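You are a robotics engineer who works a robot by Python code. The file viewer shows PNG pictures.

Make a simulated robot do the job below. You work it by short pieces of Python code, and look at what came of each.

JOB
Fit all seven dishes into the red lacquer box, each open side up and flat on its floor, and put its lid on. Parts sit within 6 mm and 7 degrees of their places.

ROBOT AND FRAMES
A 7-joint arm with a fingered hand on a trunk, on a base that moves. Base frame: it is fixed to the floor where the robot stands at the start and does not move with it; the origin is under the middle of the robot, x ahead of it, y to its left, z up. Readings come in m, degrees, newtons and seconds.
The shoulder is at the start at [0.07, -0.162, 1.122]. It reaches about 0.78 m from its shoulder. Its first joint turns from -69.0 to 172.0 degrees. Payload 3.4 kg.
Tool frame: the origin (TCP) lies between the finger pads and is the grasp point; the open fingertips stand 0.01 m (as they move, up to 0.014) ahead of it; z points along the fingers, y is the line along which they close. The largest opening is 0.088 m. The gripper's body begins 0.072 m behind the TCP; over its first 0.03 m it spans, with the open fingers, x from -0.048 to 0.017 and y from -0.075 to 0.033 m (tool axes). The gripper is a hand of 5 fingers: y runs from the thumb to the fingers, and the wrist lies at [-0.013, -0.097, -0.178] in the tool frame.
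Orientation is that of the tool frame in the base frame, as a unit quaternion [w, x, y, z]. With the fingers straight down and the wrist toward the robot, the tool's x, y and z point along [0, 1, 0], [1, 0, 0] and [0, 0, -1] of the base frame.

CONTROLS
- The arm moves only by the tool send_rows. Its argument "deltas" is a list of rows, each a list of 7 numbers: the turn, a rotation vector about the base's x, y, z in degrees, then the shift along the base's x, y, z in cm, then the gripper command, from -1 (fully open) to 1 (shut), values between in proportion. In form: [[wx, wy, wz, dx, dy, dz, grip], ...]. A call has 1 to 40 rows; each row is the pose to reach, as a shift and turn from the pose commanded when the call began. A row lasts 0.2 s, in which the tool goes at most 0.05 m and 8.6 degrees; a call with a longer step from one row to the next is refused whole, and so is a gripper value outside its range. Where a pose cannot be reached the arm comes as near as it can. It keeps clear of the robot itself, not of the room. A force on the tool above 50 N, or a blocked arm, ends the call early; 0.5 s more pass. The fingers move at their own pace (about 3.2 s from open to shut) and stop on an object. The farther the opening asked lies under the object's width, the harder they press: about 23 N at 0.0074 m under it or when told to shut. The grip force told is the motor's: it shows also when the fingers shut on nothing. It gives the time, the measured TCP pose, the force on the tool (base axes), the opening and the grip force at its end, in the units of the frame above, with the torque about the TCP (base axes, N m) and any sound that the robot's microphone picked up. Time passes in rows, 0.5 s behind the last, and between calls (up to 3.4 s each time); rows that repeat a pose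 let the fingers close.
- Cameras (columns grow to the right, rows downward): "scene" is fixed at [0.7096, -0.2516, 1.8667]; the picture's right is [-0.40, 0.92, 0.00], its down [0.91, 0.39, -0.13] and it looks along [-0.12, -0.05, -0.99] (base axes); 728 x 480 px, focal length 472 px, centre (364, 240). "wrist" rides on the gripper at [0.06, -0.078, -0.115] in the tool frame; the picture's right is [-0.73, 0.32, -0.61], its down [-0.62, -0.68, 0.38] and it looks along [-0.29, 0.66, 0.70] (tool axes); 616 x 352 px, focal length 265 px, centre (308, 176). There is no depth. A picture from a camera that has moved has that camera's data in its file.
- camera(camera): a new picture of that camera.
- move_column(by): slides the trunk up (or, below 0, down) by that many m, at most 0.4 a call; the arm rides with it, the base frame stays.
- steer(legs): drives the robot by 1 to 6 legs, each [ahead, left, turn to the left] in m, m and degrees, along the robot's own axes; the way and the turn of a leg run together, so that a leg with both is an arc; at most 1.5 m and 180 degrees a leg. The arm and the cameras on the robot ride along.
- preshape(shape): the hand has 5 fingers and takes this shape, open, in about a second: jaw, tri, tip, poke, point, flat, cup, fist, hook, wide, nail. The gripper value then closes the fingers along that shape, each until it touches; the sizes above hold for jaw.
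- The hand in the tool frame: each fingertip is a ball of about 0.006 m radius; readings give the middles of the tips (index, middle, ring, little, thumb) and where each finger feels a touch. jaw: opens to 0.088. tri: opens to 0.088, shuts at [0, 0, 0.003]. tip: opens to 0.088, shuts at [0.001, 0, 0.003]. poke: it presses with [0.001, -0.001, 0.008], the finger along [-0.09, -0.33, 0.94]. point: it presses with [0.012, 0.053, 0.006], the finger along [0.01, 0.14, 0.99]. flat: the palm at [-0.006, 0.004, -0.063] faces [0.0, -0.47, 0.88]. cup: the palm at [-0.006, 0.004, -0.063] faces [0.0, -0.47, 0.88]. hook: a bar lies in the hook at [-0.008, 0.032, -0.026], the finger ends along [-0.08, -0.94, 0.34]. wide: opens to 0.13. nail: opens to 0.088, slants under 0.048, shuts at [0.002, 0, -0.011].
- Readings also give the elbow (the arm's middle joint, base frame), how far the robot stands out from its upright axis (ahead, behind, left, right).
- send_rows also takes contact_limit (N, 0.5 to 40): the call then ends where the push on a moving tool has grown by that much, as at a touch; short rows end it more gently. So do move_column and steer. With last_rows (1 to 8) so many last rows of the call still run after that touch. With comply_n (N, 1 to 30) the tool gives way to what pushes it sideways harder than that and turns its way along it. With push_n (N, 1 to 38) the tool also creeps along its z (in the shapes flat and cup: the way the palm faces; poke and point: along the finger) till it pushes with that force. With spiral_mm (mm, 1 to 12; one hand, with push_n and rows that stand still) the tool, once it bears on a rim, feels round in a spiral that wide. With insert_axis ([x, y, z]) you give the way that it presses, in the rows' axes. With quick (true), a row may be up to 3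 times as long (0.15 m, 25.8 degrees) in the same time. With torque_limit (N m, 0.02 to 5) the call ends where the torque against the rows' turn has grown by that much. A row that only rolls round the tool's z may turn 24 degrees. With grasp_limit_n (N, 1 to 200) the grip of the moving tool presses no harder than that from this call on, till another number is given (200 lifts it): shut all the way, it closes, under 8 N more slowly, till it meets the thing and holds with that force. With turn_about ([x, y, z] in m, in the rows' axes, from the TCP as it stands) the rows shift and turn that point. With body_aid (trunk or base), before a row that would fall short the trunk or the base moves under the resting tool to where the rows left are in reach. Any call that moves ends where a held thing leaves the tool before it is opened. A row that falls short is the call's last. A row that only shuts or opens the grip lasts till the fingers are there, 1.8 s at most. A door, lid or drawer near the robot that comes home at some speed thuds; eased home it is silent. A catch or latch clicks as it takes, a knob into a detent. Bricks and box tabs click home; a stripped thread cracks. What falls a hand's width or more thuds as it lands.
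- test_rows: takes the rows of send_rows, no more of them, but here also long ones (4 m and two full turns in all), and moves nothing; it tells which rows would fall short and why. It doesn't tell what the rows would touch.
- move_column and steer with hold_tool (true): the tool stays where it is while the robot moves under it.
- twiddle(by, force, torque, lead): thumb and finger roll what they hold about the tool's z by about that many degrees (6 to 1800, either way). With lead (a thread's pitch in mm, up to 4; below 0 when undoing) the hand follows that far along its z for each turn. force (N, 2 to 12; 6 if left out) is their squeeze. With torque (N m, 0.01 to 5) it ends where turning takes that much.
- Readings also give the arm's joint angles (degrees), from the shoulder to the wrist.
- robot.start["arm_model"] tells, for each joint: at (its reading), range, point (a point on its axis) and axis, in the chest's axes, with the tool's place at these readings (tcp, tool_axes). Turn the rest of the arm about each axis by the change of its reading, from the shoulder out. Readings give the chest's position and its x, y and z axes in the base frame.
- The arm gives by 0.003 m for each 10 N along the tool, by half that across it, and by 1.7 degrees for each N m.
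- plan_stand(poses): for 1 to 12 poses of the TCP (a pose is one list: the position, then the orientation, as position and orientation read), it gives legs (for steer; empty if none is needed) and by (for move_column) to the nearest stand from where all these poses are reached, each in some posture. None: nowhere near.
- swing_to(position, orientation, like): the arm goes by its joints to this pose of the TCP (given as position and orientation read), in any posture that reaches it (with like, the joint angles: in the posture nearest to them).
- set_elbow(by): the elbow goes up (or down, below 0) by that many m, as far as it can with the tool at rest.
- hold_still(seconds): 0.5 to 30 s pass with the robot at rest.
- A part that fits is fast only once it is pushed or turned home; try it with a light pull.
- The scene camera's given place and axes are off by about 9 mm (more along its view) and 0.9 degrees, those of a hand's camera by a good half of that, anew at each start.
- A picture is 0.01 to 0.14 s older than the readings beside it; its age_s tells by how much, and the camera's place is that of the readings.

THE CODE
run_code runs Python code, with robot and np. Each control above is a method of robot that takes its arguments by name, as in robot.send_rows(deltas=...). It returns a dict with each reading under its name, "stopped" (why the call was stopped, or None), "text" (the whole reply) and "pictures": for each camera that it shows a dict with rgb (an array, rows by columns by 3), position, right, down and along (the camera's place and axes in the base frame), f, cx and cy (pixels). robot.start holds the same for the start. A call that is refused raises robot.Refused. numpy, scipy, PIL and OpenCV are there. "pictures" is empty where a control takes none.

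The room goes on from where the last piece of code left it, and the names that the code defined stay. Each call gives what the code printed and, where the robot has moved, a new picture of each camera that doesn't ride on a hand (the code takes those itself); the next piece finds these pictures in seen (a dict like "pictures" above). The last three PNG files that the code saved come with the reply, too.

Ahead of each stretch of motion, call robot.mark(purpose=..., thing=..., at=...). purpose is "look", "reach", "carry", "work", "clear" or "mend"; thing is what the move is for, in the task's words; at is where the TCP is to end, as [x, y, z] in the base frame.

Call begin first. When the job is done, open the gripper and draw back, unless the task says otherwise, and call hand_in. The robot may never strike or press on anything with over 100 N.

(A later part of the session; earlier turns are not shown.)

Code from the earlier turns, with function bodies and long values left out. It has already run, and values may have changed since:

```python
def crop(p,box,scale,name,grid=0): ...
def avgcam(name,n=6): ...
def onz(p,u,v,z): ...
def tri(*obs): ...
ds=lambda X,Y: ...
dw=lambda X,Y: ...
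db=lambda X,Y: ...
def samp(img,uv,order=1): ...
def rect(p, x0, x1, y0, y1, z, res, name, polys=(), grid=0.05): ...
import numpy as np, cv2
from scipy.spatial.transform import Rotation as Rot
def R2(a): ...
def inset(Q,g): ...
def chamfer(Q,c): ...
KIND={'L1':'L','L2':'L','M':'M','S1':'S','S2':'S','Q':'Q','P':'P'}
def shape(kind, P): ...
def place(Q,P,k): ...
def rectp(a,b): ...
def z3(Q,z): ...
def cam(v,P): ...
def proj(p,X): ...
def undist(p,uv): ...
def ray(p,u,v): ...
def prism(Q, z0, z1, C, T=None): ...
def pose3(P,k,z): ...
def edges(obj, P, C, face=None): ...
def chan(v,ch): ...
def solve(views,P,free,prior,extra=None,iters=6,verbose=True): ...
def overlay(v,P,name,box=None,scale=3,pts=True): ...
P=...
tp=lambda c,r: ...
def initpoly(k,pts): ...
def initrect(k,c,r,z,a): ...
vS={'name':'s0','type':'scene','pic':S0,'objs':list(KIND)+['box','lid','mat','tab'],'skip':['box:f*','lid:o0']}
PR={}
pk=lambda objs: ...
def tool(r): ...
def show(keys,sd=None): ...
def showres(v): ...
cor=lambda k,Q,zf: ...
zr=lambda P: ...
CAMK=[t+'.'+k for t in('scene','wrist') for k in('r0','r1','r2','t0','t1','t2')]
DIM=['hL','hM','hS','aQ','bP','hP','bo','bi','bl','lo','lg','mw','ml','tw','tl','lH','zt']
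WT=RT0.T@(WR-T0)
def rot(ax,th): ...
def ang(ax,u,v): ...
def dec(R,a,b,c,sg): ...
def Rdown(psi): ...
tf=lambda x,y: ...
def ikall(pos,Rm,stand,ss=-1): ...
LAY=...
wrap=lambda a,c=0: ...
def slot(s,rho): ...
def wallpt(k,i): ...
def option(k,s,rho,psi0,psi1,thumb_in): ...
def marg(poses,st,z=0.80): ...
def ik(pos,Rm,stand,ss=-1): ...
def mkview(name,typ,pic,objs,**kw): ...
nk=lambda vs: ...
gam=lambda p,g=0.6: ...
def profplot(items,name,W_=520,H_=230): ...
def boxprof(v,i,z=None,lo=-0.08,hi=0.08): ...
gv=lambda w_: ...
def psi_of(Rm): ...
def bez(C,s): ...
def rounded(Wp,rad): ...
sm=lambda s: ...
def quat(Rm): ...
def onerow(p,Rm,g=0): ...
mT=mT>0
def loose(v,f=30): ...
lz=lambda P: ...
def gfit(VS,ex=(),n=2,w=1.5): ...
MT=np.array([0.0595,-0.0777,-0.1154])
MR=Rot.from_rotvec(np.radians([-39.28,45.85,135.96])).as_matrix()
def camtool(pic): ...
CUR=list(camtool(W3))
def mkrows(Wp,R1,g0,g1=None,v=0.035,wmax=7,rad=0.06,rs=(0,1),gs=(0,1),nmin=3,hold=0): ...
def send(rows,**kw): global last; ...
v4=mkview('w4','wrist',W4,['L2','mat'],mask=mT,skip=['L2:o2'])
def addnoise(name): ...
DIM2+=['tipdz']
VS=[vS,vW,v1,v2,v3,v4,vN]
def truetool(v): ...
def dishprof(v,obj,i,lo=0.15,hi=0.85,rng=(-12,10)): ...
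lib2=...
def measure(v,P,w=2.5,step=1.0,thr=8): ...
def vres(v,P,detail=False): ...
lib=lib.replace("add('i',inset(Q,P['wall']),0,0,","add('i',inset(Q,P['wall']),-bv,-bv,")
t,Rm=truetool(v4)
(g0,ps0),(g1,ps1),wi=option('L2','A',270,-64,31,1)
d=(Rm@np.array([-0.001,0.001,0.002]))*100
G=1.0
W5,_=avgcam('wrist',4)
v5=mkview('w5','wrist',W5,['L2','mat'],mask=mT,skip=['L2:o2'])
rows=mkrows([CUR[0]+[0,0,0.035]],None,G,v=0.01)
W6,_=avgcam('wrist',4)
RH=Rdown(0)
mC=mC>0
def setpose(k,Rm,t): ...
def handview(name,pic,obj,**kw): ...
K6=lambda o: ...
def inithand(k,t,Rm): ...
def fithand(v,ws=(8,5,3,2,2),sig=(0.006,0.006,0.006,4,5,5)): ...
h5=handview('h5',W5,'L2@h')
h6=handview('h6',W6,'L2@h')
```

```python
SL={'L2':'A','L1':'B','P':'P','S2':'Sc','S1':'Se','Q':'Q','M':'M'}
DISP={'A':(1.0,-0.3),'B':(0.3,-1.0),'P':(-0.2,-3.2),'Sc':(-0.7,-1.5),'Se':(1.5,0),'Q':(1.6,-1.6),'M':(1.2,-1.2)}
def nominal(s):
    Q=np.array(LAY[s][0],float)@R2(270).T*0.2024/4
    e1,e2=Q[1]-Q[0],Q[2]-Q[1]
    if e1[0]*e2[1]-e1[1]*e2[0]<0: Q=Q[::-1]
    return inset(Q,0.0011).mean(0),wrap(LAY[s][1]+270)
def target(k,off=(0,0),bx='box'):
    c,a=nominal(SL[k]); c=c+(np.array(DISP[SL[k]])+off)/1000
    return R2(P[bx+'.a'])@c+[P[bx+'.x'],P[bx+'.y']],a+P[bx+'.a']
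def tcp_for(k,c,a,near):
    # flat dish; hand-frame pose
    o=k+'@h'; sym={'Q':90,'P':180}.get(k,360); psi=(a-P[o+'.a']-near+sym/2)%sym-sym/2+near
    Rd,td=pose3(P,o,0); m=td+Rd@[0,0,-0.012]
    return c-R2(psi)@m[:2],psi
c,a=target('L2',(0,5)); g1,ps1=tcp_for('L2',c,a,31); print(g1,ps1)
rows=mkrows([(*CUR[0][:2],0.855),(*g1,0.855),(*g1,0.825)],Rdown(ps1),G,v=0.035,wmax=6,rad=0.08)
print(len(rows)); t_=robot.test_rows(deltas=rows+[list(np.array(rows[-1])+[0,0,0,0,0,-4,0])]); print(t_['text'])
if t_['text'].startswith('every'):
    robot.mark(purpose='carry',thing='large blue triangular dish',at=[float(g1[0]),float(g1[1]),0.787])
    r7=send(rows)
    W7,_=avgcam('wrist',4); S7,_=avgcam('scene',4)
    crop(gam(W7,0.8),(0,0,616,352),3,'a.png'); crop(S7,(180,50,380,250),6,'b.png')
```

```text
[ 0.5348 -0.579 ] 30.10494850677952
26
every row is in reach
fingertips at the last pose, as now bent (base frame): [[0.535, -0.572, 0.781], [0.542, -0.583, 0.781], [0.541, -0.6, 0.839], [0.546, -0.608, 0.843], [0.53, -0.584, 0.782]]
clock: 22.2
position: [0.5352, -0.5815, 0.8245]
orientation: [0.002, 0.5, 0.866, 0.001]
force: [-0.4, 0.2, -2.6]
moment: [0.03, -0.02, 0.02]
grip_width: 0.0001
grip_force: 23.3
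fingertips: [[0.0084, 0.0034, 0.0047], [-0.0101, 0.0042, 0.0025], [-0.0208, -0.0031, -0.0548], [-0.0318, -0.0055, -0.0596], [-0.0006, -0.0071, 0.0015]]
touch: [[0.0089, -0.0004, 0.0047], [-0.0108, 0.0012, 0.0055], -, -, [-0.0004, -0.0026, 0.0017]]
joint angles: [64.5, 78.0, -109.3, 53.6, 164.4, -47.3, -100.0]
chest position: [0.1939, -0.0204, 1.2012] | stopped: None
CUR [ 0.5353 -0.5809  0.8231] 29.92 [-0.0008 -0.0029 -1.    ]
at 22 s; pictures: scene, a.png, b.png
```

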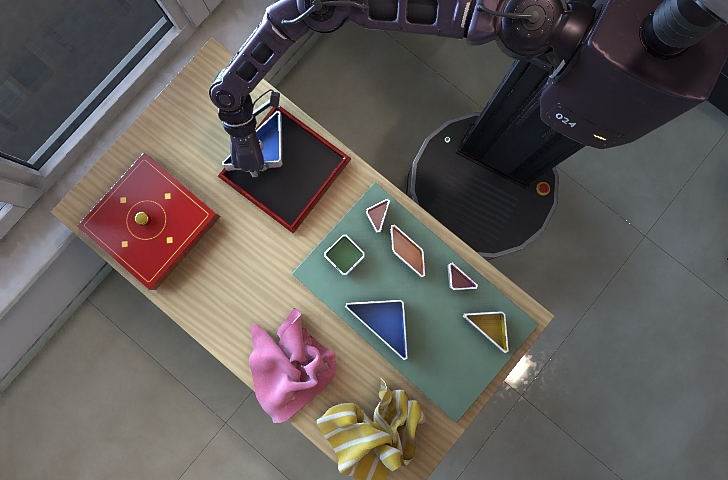

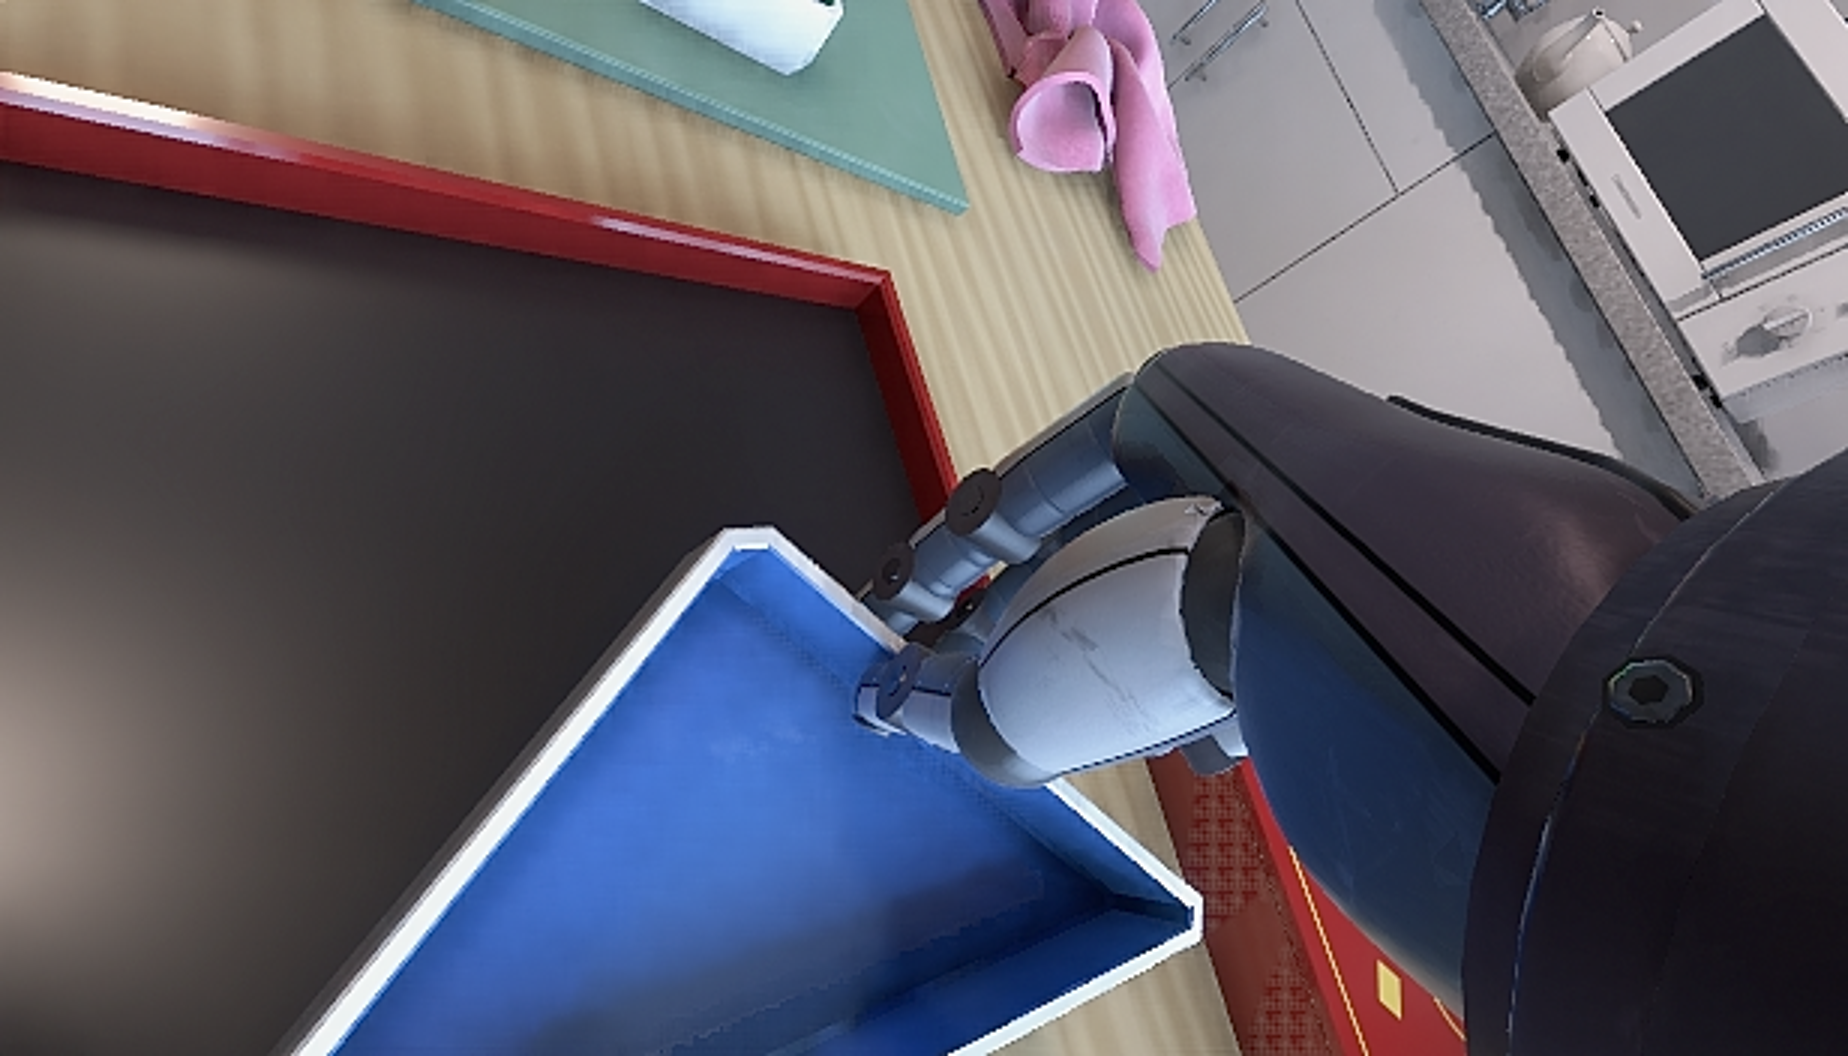

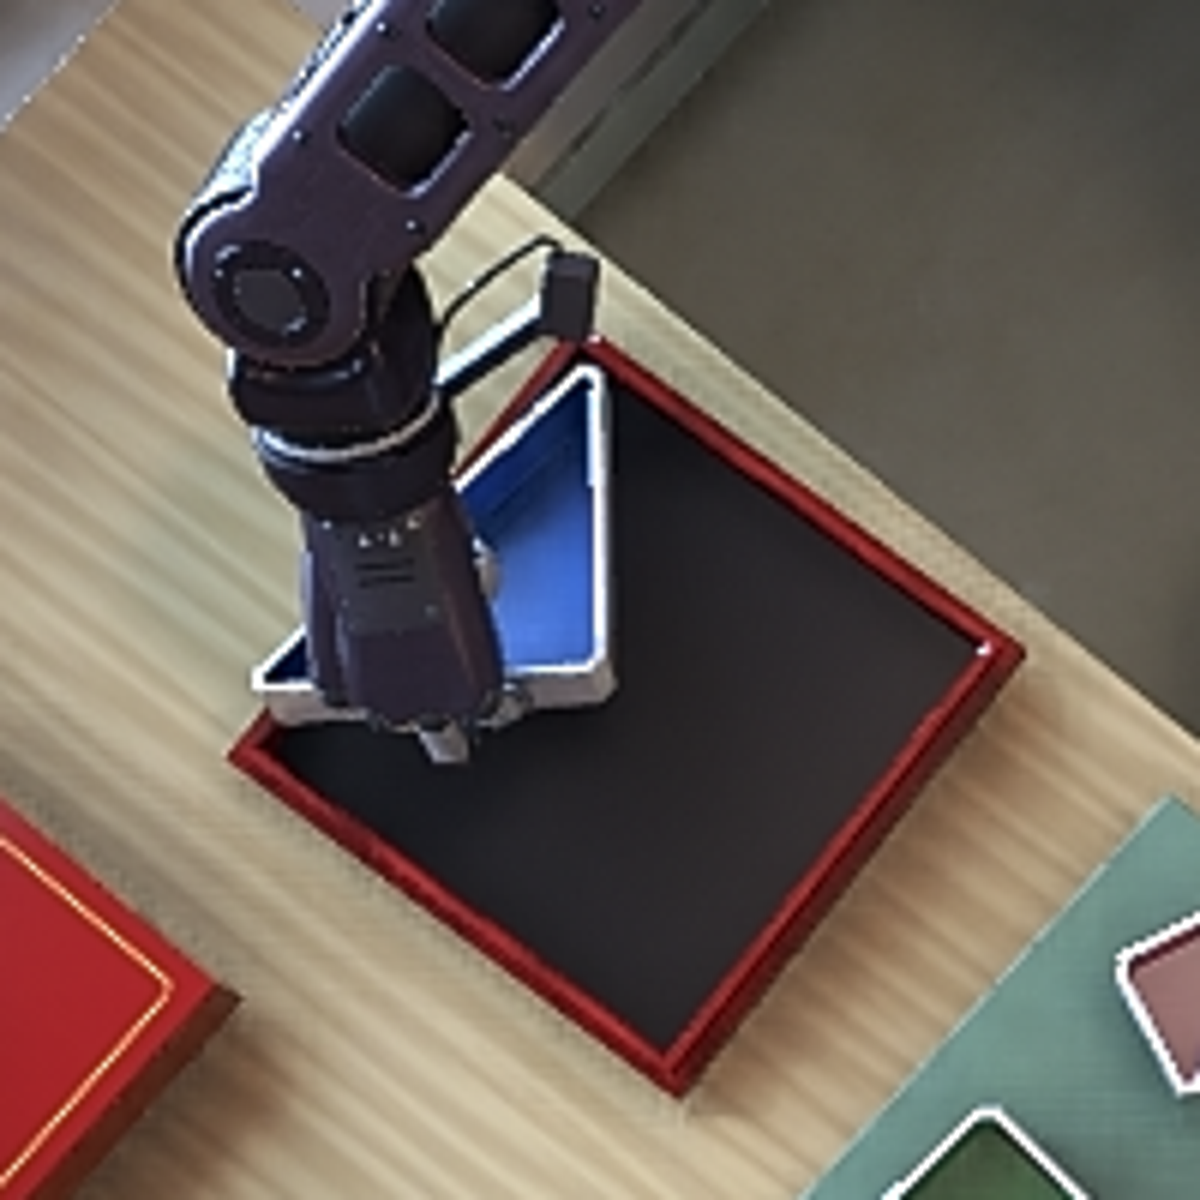

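```python
lib=lib.replace("add('f',I,P['floor'],P['floor']","add('f',rectp(P['bf'],P['bf']),P['floor'],P['floor']"); exec(lib); exec(lib2); open('lib.py','w').write(lib+lib2)
P['bf']=0.2012
def armmask(r_,c=None):
    c=c or cam(vS,P); t,Rm=CUR; m=np.zeros((480,728),np.uint8); W_=lambda x:Rm@np.array(x)+t
    ft=np.array(r_['fingertips'])
    caps=[(W_(WT),np.array(r_['elbow']),0.05),(W_(WT),W_((-0.013,-0.05,-0.115)),0.04),(W_((-0.03,-0.04,-0.10)),W_((-0.032,0.005,-0.07)),0.018),(W_((0.002,-0.04,-0.10)),W_((0.004,0.01,-0.068)),0.017),(W_((-0.014,-0.04,-0.10)),W_((-0.014,0.012,-0.068)),0.018),(W_(MT+[0.003,-0.012,-0.012]),W_(MT+[0.003,-0.012,-0.012]),0.022),(W_(MT),W_((0,-0.07,-0.125)),0.012)]
    for i in(0,1): k_=ft[i]+[0,0.014,-0.035]; caps+=[(W_(ft[i]),W_(k_),0.01),(W_(k_),W_((ft[i][0],0.018,-0.065)),0.011)]
    caps+=[(W_(ft[4]),W_(ft[4]+[0,-0.014,-0.02]),0.01),(W_(ft[4]+[0,-0.014,-0.02]),W_((0.005,-0.03,-0.07)),0.014)]
    for a,b,rad in caps:
        for s_ in np.linspace(0,1,30):
            X=a+(b-a)*s_; uv=proj(c,X); cv2.circle(m,(int(uv[0]),int(uv[1])),int(rad*c['f']/((X-c['position'])@c['along'])+1.5),1,-1)
    return m>0
def outline(kind):
    Q=shape(kind,P); out=[]; n=len(Q)
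    for i in range(n):
        a=Q[i-1]-Q[i];b=Q[(i+1)%n]-Q[i];a/=np.linalg.norm(a);b/=np.linalg.norm(b); c=0.0035/np.sin(np.arccos(a@b)/2); out+=[Q[i]+c*a,Q[i]+c*b]
    return np.array(out)
def dpose(obj,P_=None):
    P_=P_ or P; return pose3(P_,obj,P_['zt']+(P_['floor'] if obj.endswith('@box') else P_['mat'])+P_['H'])
def solid(obj):
    Rm,t=dpose(obj); O=outline(KIND[obj.split('@')[0]]); return z3(O,0)@Rm.T+t,z3(O,-P['H'])@Rm.T+t
def hits(X,C,Rm,t,O,z0,z1,pad):
    x=(X-t)@Rm; d=(C-t)@Rm-x; E=np.roll(O,-1,0)-O; N=np.stack([E[:,1],-E[:,0],0*E[:,0]],1); N/=np.linalg.norm(N,axis=1)[:,None]
    b=np.r_[(N[:,:2]*O).sum(1)+pad,z1+pad,-z0+pad]; N=np.r_[N,[[0,0,1],[0,0,-1]]]
    den=d@N.T; num=b-x@N.T; s=num/np.where(abs(den)<1e-12,1e-12,den)
    return np.maximum(np.where(den<0,s,-9).max(1),0)<np.minimum(np.where(den>0,s,9).min(1),1)
def vis(v,P_,c,key,X,uv,n):
    own=key.split(':')[0]; ok=np.ones(len(X),bool); C=c['position']
    for obj in v['objs']+v.get('occ',[]):
        if obj==own: continue
        b=obj.split('@')[0]
        if b in KIND:
            Rm,t=dpose(obj); top=(X[:,2]>t[2]-0.002).all() and obj.endswith('@box')
            if not top: ok&=~hits(X,C,Rm,t,outline(KIND[b]),-P['H'],0,0.002 if v['type']=='wrist' else 0.004)
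        elif b=='lid' and '@' in obj:
            Rm,t=pose3(P,obj,P['zt']+P['lH']); ok&=~hits(X,C,Rm,t,rectp(P['lo'],P['lo']),-P['lH'],0,0.002 if v['type']=='wrist' else 0.004)
        elif b=='box' and own.split('@')[0] in KIND:
            Rm,t=pose3(P,obj,P['zt']); h=(P['bl']+P['bf'])/4; wl=(P['bl']-P['bf'])/2
            for i in range(4): ok&=~hits(X,C,Rm,t,(rectp(wl,P['bl'])+[h,0])@R2(90*i).T,0,P['bH'],0.001)
    return ok
def inbox(X): return (np.asarray(X)[...,:2]-[P['box.x'],P['box.y']])@R2(P['box.a'])*1000
def report(obj):
    top,bot=solid(obj); print(obj,'angle in box',round(P[obj+'.a']-P['box.a'],2),'centre',inbox([P[obj+'.x'],P[obj+'.y']]).round(1),'target',inbox(target(obj.split('@')[0])[0]).round(1))
    print(np.round(np.c_[inbox(top),(top[:,2]-P['zt'])*1000,inbox(bot),(bot[:,2]-P['zt'])*1000],1))
def toworld(k,o,t,Rm):
    Rd,td=pose3(P,k+'@h',0); setpose(o,Rm@RH.T@Rd,Rm@RH.T@td+t)
h7=handview('h7',W7,'L2@h'); fithand(h7,ws=(10,7,5,3,2,2),sig=(0.006,0.006,0.006,4,8,8))
toworld('L2','L2@7',*CUR)
v7=mkview('w7','wrist',W7,['L2@7','box','mat'],mask=mC,vis=vis,skip=['box:i*','mat:o1'])
s7=mkview('s7','scene',S7,['L2@7'],mask=armmask(r7),vis=vis)
PRx=dict(PR); PRx.update({k:(P[k],s_) for k,s_ in zip(K6('L2@7'),(0.006,0.006,0.006,4,8,8))})
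for w_ in(4,3,2,1.5):
    measure(v7,P,w=w_);measure(s7,P,w=min(w_,2.5)); sd=solve([v7,s7],P,K6('L2@7')+nk([v7]),PRx,iters=15)
show(sd,sd); showres(v7); showres(s7); report('L2@7')
overlay(v7,P,'a.png',None,3); overlay(s7,P,'b.png',(200,80,360,240),7)
```

```text
L2@h.x=-0.0492(0.0008), L2@h.y=0.0004(0.0003), L2@h.z=0.0001(0.0004), L2@h.a=-46.4798(0.4116), L2@h.rx=0.4635(0.7296), L2@h.ry=-11.3978(1.8821)
h7 L2@h:o0 -0.36/0.02 L2@h:o1 0.27/0.00 L2@h:i0 0.34/0.03 L2@h:i1 -0.27/0.01 L2@h:i2 -0.08/0.03 []
cost 91.4
cost 92.4
cost 92.6
cost 86.2
L2@7.x=0.4932(0.0003), L2@7.y=-0.6041(0.0002), L2@7.z=0.8223(0.0004), L2@7.a=-17.5735(0.1080), L2@7.rx=4.5805(0.3451), L2@7.ry=-11.0382(0.3412), w7.r0=0.0586(0.0691), w7.r1=0.2688(0.0877), w7.r2=0.0655(0.0720), w7.t0=-0.0007(0.0004), w7.t1=-0.0008(0.0004), w7.t2=-0.0015(0.0004)
w7 L2@7:o0 -0.62/0.48 L2@7:o1 0.29/0.04 L2@7:i0 0.09/0.79 L2@7:i1 -0.30/0.02 L2@7:i2 -0.16/0.70 box:t1 0.01/0.03 box:t2 0.16/0.05 box:f1 -0.04/0.08 box:f2 -0.99/0.02 mat:o0 0.00/0.03 []
s7 L2@7:o0 -0.01/0.03 L2@7:o1 -0.12/0.15 L2@7:o2 -1.21/0.08 L2@7:i0 -0.27/0.15 L2@7:i1 -0.17/0.06 L2@7:i2 0.11/0.06 []
L2@7 angle in box -3.6 centre [ -2.4 -62.5] target [  1.  -67.6]
[[ -94.6  -81.9   41.5  -90.3  -78.7   15.8]
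 [ -92.3  -88.5   41.1  -88.   -85.3   15.4]
 [  84.2 -101.6   69.4   88.5  -98.3   43.8]
 [  87.1  -95.4   70.7   91.5  -92.1   45.1]
 [   4.3   -1.    68.5    8.7    2.2   42.8]
 [  -2.6   -0.5   67.4    1.8    2.7   41.7]]
at 22 s; pictures: a.png, b.png
```

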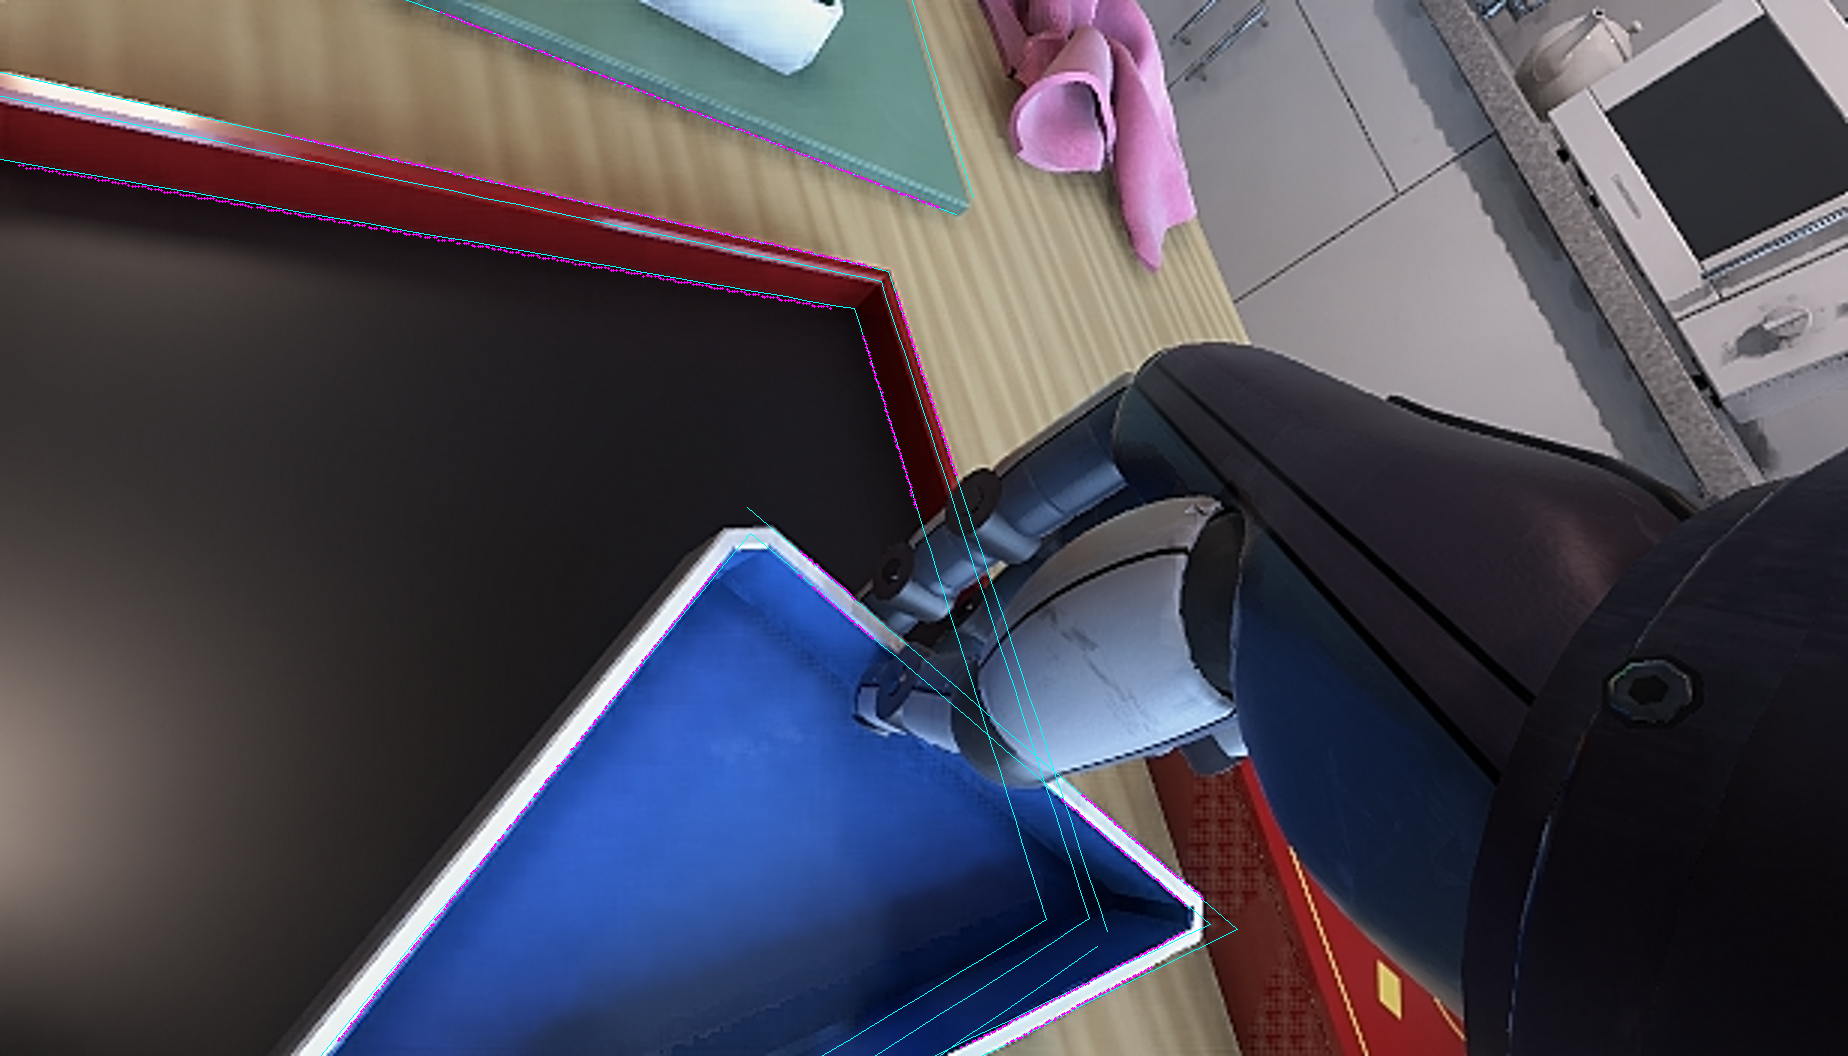

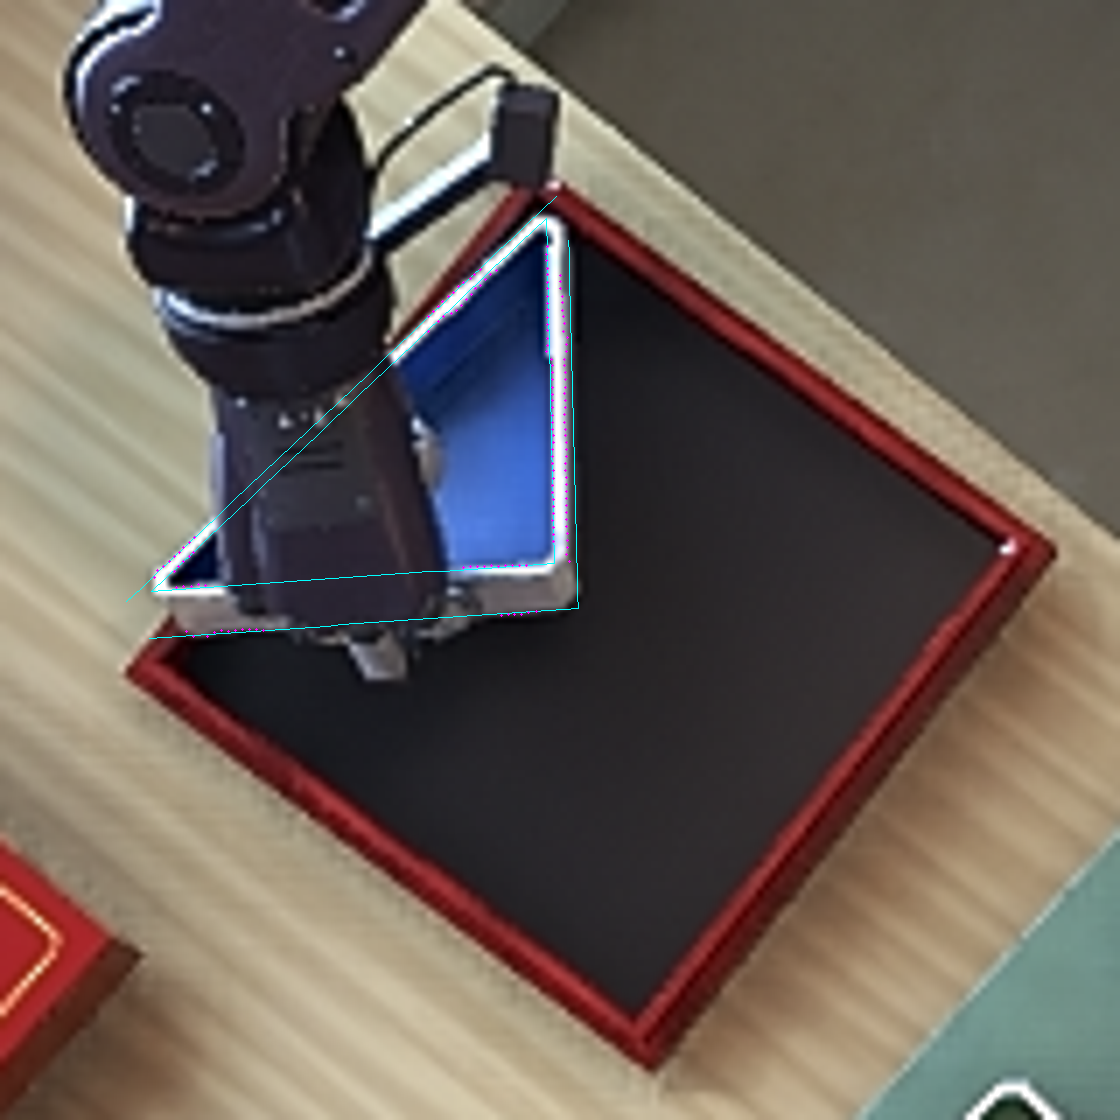

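```python
p=CUR[0].copy(); p[2]=0.7875
rows=mkrows([p],Rdown(psi_of(CUR[1])+3.2),G,v=0.01,rs=(0,0.35))
print(robot.test_rows(deltas=rows)['text'].split('\n')[0])
r8=send(rows,contact_limit=5)
def fitworld(k,tag,r_,others=(),sig=(0.006,0.006,0.006,4,8,8),flat=False,wskip=(),sskip=(),ws=(4,3,2,1.5),mask=None,show_=True):
    W_,S_=PICS[tag]; o=k+'@'+tag
    v=mkview('w'+tag,'wrist',W_,[o,'box']+list(others),mask=mC if mask is None else mask,vis=vis,skip=['box:i*','box:f*']+list(wskip))
    s=mkview('s'+tag,'scene',S_,[o],mask=armmask(r_),vis=vis,occ=['box']+list(others),skip=list(sskip))
    PRx=dict(PR); PRx.update({q:(P[q],s_) for q,s_ in zip(K6(o),sig)})
    for w_ in ws:
        measure(v,P,w=w_);measure(s,P,w=min(w_,2.5))
        for key in list(s['obs']):
            if ':o' in key and s['obs'][key][1]: del s['obs'][key]
        sd=solve([v,s],P,K6(o)+nk([v]),PRx,iters=15,verbose=False)
    show(sd,sd); showres(v); showres(s); report(o)
    overlay(v,P,'a.png',None,3); overlay(s,P,'b.png',(200,80,360,240),6)
    return v,s
PICS={}
def snap(tag): PICS[tag]=(avgcam('wrist',4)[0],avgcam('scene',4)[0])
snap('8')
P['L2@h.ry']=-1;P['L2@h.z']=0.008;P['L2@h.x']=-0.046
h8=handview('h8',PICS['8'][0],'L2@h'); fithand(h8,ws=(10,7,5,3,2,2)); toworld('L2','L2@8',*CUR)
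v8,s8=fitworld('L2','8',r8)
```

```text
every row is in reach
clock: 24.1
position: [0.5333, -0.5798, 0.7901]
orientation: [0.001, 0.472, 0.882, 0.002]
force: [1.1, 0.6, 2.0]
moment: [0.05, -0.02, -0.03]
grip_width: 0.0001
grip_force: 23.5
fingertips: [[0.007, 0.0034, 0.0041], [-0.0057, 0.0039, 0.0028], [-0.0208, -0.0031, -0.0548], [-0.0318, -0.0055, -0.0596], [0.0004, -0.0061, 0.0029]]
touch: [[0.0067, 0.0013, 0.0035], [-0.0056, 0.0008, 0.0023], -, -, [-0.0001, -0.0032, 0.0027]]
joint angles: [49.0, 70.7, -94.5, 40.5, 164.8, -54.2, -106.6]
chest position: [0.1948, -0.0199, 1.2028] | stopped: None
CUR [ 0.5349 -0.5814  0.7913] 33.46 [ 0.0041 -0.     -1.    ]

L2@h.x=-0.0478(0.0011), L2@h.y=-0.0009(0.0003), L2@h.z=0.0102(0.0005), L2@h.a=-44.6407(0.4978), L2@h.rx=1.1422(0.7696), L2@h.ry=-1.1159(2.4143)
h8 L2@h:o0 -0.23/0.05 L2@h:o1 0.00/0.77 L2@h:i0 0.28/0.03 L2@h:i1 -0.00/0.05 L2@h:i2 0.08/0.02 []
L2@8.x=0.4963(0.0003), L2@8.y=-0.6068(0.0002), L2@8.z=0.8004(0.0004), L2@8.a=-11.5732(0.1157), L2@8.rx=-0.4059(0.4899), L2@8.ry=1.3208(0.4921), w8.r0=0.1896(0.0816), w8.r1=-0.1174(0.0780), w8.r2=0.0365(0.0387), w8.t0=-0.0013(0.0003), w8.t1=-0.0001(0.0003), w8.t2=0.0009(0.0003)
w8 L2@8:o0 -0.42/0.10 L2@8:o1 0.10/0.73 L2@8:i0 0.23/0.00 L2@8:i1 -0.10/0.07 L2@8:i2 0.22/0.08 box:s0 0.40/0.05 box:t1 -0.00/0.01 box:t2 0.01/0.01 []
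s8 L2@8:o0 0.26/0.03 L2@8:i0 -0.18/0.03 L2@8:i1 -0.13/0.07 L2@8:i2 -0.08/0.12 []
L2@8 angle in box 2.4 centre [  1.2 -64.3] target [  1.  -67.6]
[[ -89.9  -94.6   40.   -90.4  -94.9   13.8]
 [ -87.  -100.9   40.   -87.5 -101.2   13.8]
 [  92.1  -93.4   36.2   91.6  -93.8   10. ]
 [  94.5  -86.9   36.1   94.   -87.2    9.9]
 [   2.1   -1.8   37.     1.5   -2.2   10.7]
 [  -4.9   -2.1   37.1   -5.5   -2.5   10.9]]
at 24 s; pictures: scene, a.png, b.png
```

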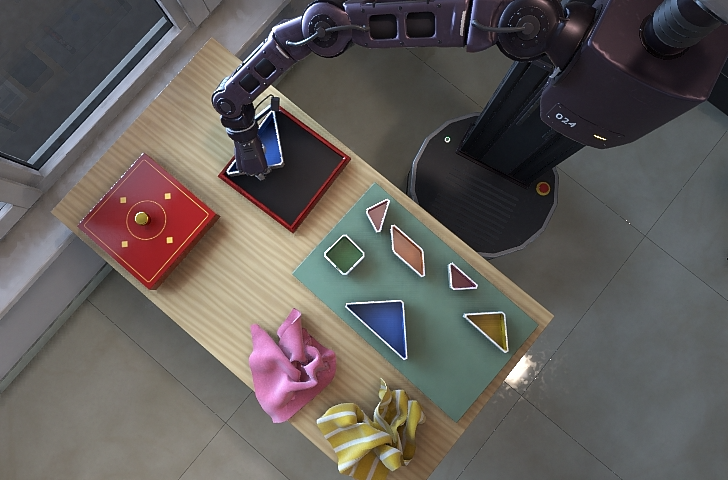

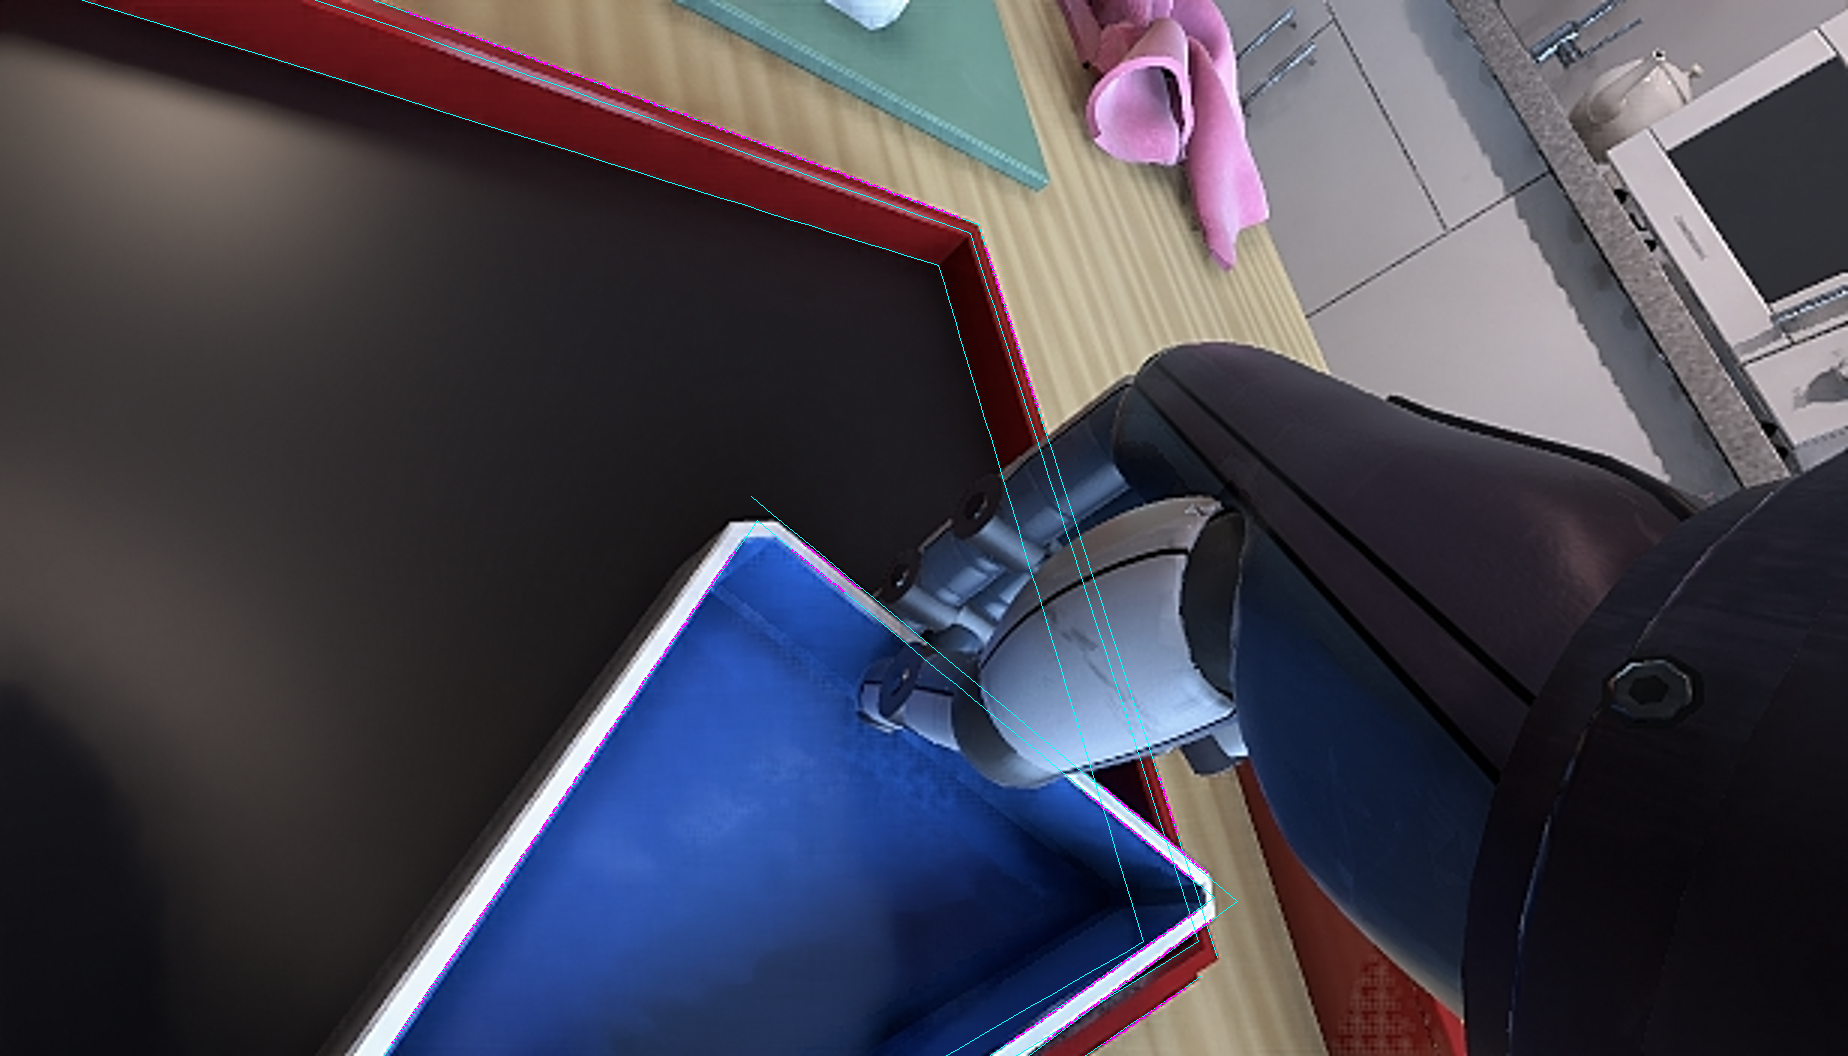

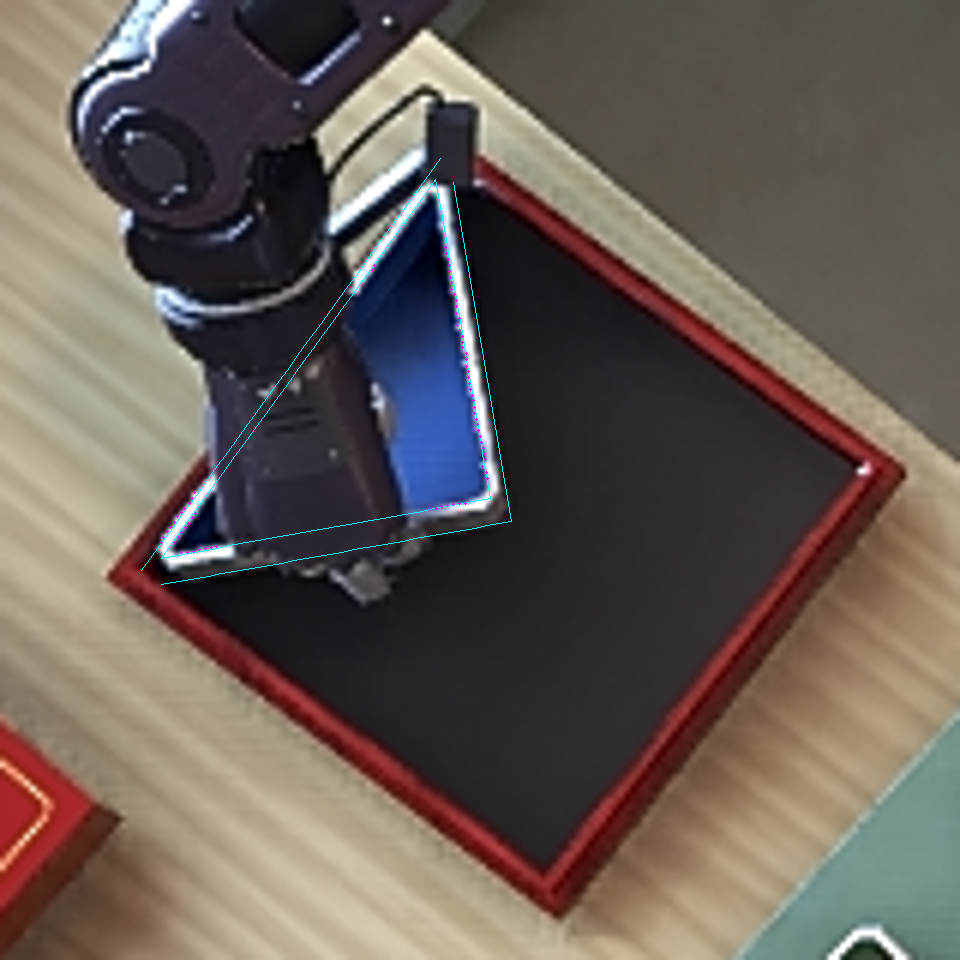

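```python
lib=lib.replace("zb=P['zt']+(P['floor'] if","zb=P['zt']+(P['fl2'] if").replace("rectp(P['mw'],P['ml']),0,P['mat']","rectp(P['mw'],P['ml']),0,P['mt']"); exec(lib); exec(lib2); open('lib.py','w').write(lib+lib2)
P['fl2']=0.011; P['mt']=0.005; PR['mt']=(0.005,0.003); PR['fl2']=(0.011,0.003)
def dpose(obj): return pose3(P,obj,P['zt']+(P['fl2'] if obj.endswith('@box') else P['mat'])+P['H'])
def correction(o,c,a):
    # tool pose that takes dish o to centre c, angle a
    sym={'Q':90,'P':180}.get(o.split('@')[0],360); da=(a-P[o+'.a']+sym/2)%sym-sym/2
    Rd,td=dpose(o); m=(td+Rd@[0,0,-0.012])[:2]
    p=CUR[0].copy(); p[:2]=c+R2(da)@(p[:2]-m); print('turn',round(da,2),'shift mm',((p-CUR[0])*1000).round(1))
    return p,Rot.from_rotvec([0,0,np.radians(da)]).as_matrix()@CUR[1]
p,R_=correction('L2@8',*target('L2',(0,-0.4))); p[2]+=0.0005
r9=send(mkrows([p],R_,G,v=0.003,nmin=4),contact_limit=6)
snap('9'); toworld('L2','L2@9',*CUR); P['L2@9.rx']=P['L2@9.ry']=0
v9,s9=fitworld('L2','9',r9,sig=(0.006,0.006,0.006,4,0.3,0.3),ws=(7,5,3,2,1.5))
```

```text
turn -2.4 shift mm [ 0.2 -5.1  0. ]
clock: 25.4
position: [0.5335, -0.586, 0.7913]
orientation: [0.003, 0.492, 0.871, 0.0]
force: [0.5, 1.2, 1.0]
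moment: [0.01, -0.04, -0.06]
grip_width: 0.0001
grip_force: 22.7
fingertips: [[0.007, 0.0034, 0.0041], [-0.0057, 0.0039, 0.0028], [-0.0208, -0.0031, -0.0548], [-0.0318, -0.0055, -0.0596], [0.0004, -0.0061, 0.0029]]
touch: [[0.0069, 0.001, 0.0043], [-0.0064, 0.0007, 0.0026], -, -, [-0.0004, -0.0025, 0.0023]]
joint angles: [44.8, 71.1, -87.0, 40.7, 160.7, -53.1, -103.6]
chest position: [0.1949, -0.02, 1.2026] | stopped: None
CUR [ 0.5355 -0.5864  0.7902] 30.99 [ 0.0038 -0.0044 -1.    ]

L2@9.x=0.4948(0.0003), L2@9.y=-0.6110(0.0002), L2@9.z=0.7996(0.0003), L2@9.a=-14.0087(0.0918), L2@9.rx=-0.0919(0.2038), L2@9.ry=0.0762(0.2202), w9.r0=0.1111(0.0871), w9.r1=-0.0268(0.0843), w9.r2=0.0177(0.0389), w9.t0=-0.0009(0.0003), w9.t1=0.0003(0.0003), w9.t2=-0.0003(0.0003)
w9 L2@9:o0 -0.48/0.02 L2@9:o1 0.05/0.04 L2@9:i0 0.23/0.10 L2@9:i1 -0.04/0.75 L2@9:i2 0.10/0.02 box:t1 0.11/0.01 box:t2 -0.15/0.03 []
s9 L2@9:o0 0.08/0.06 L2@9:i0 -0.06/0.02 L2@9:i1 -0.01/0.08 L2@9:i2 -0.09/0.09 []
L2@9 angle in box -0.04 centre [  0.8 -68.7] target [  1.  -67.6]
[[ -91.5  -95.1   37.   -91.5  -95.1   10.8]
 [ -88.8 -101.6   37.   -88.8 -101.6   10.8]
 [  90.4 -101.7   36.9   90.4 -101.7   10.6]
 [  93.1  -95.2   36.9   93.1  -95.3   10.6]
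 [   4.4   -6.4   36.8    4.3   -6.4   10.5]
 [  -2.6   -6.3   36.8   -2.7   -6.4   10.5]]
at 25 s; pictures: scene, a.png, b.png
```

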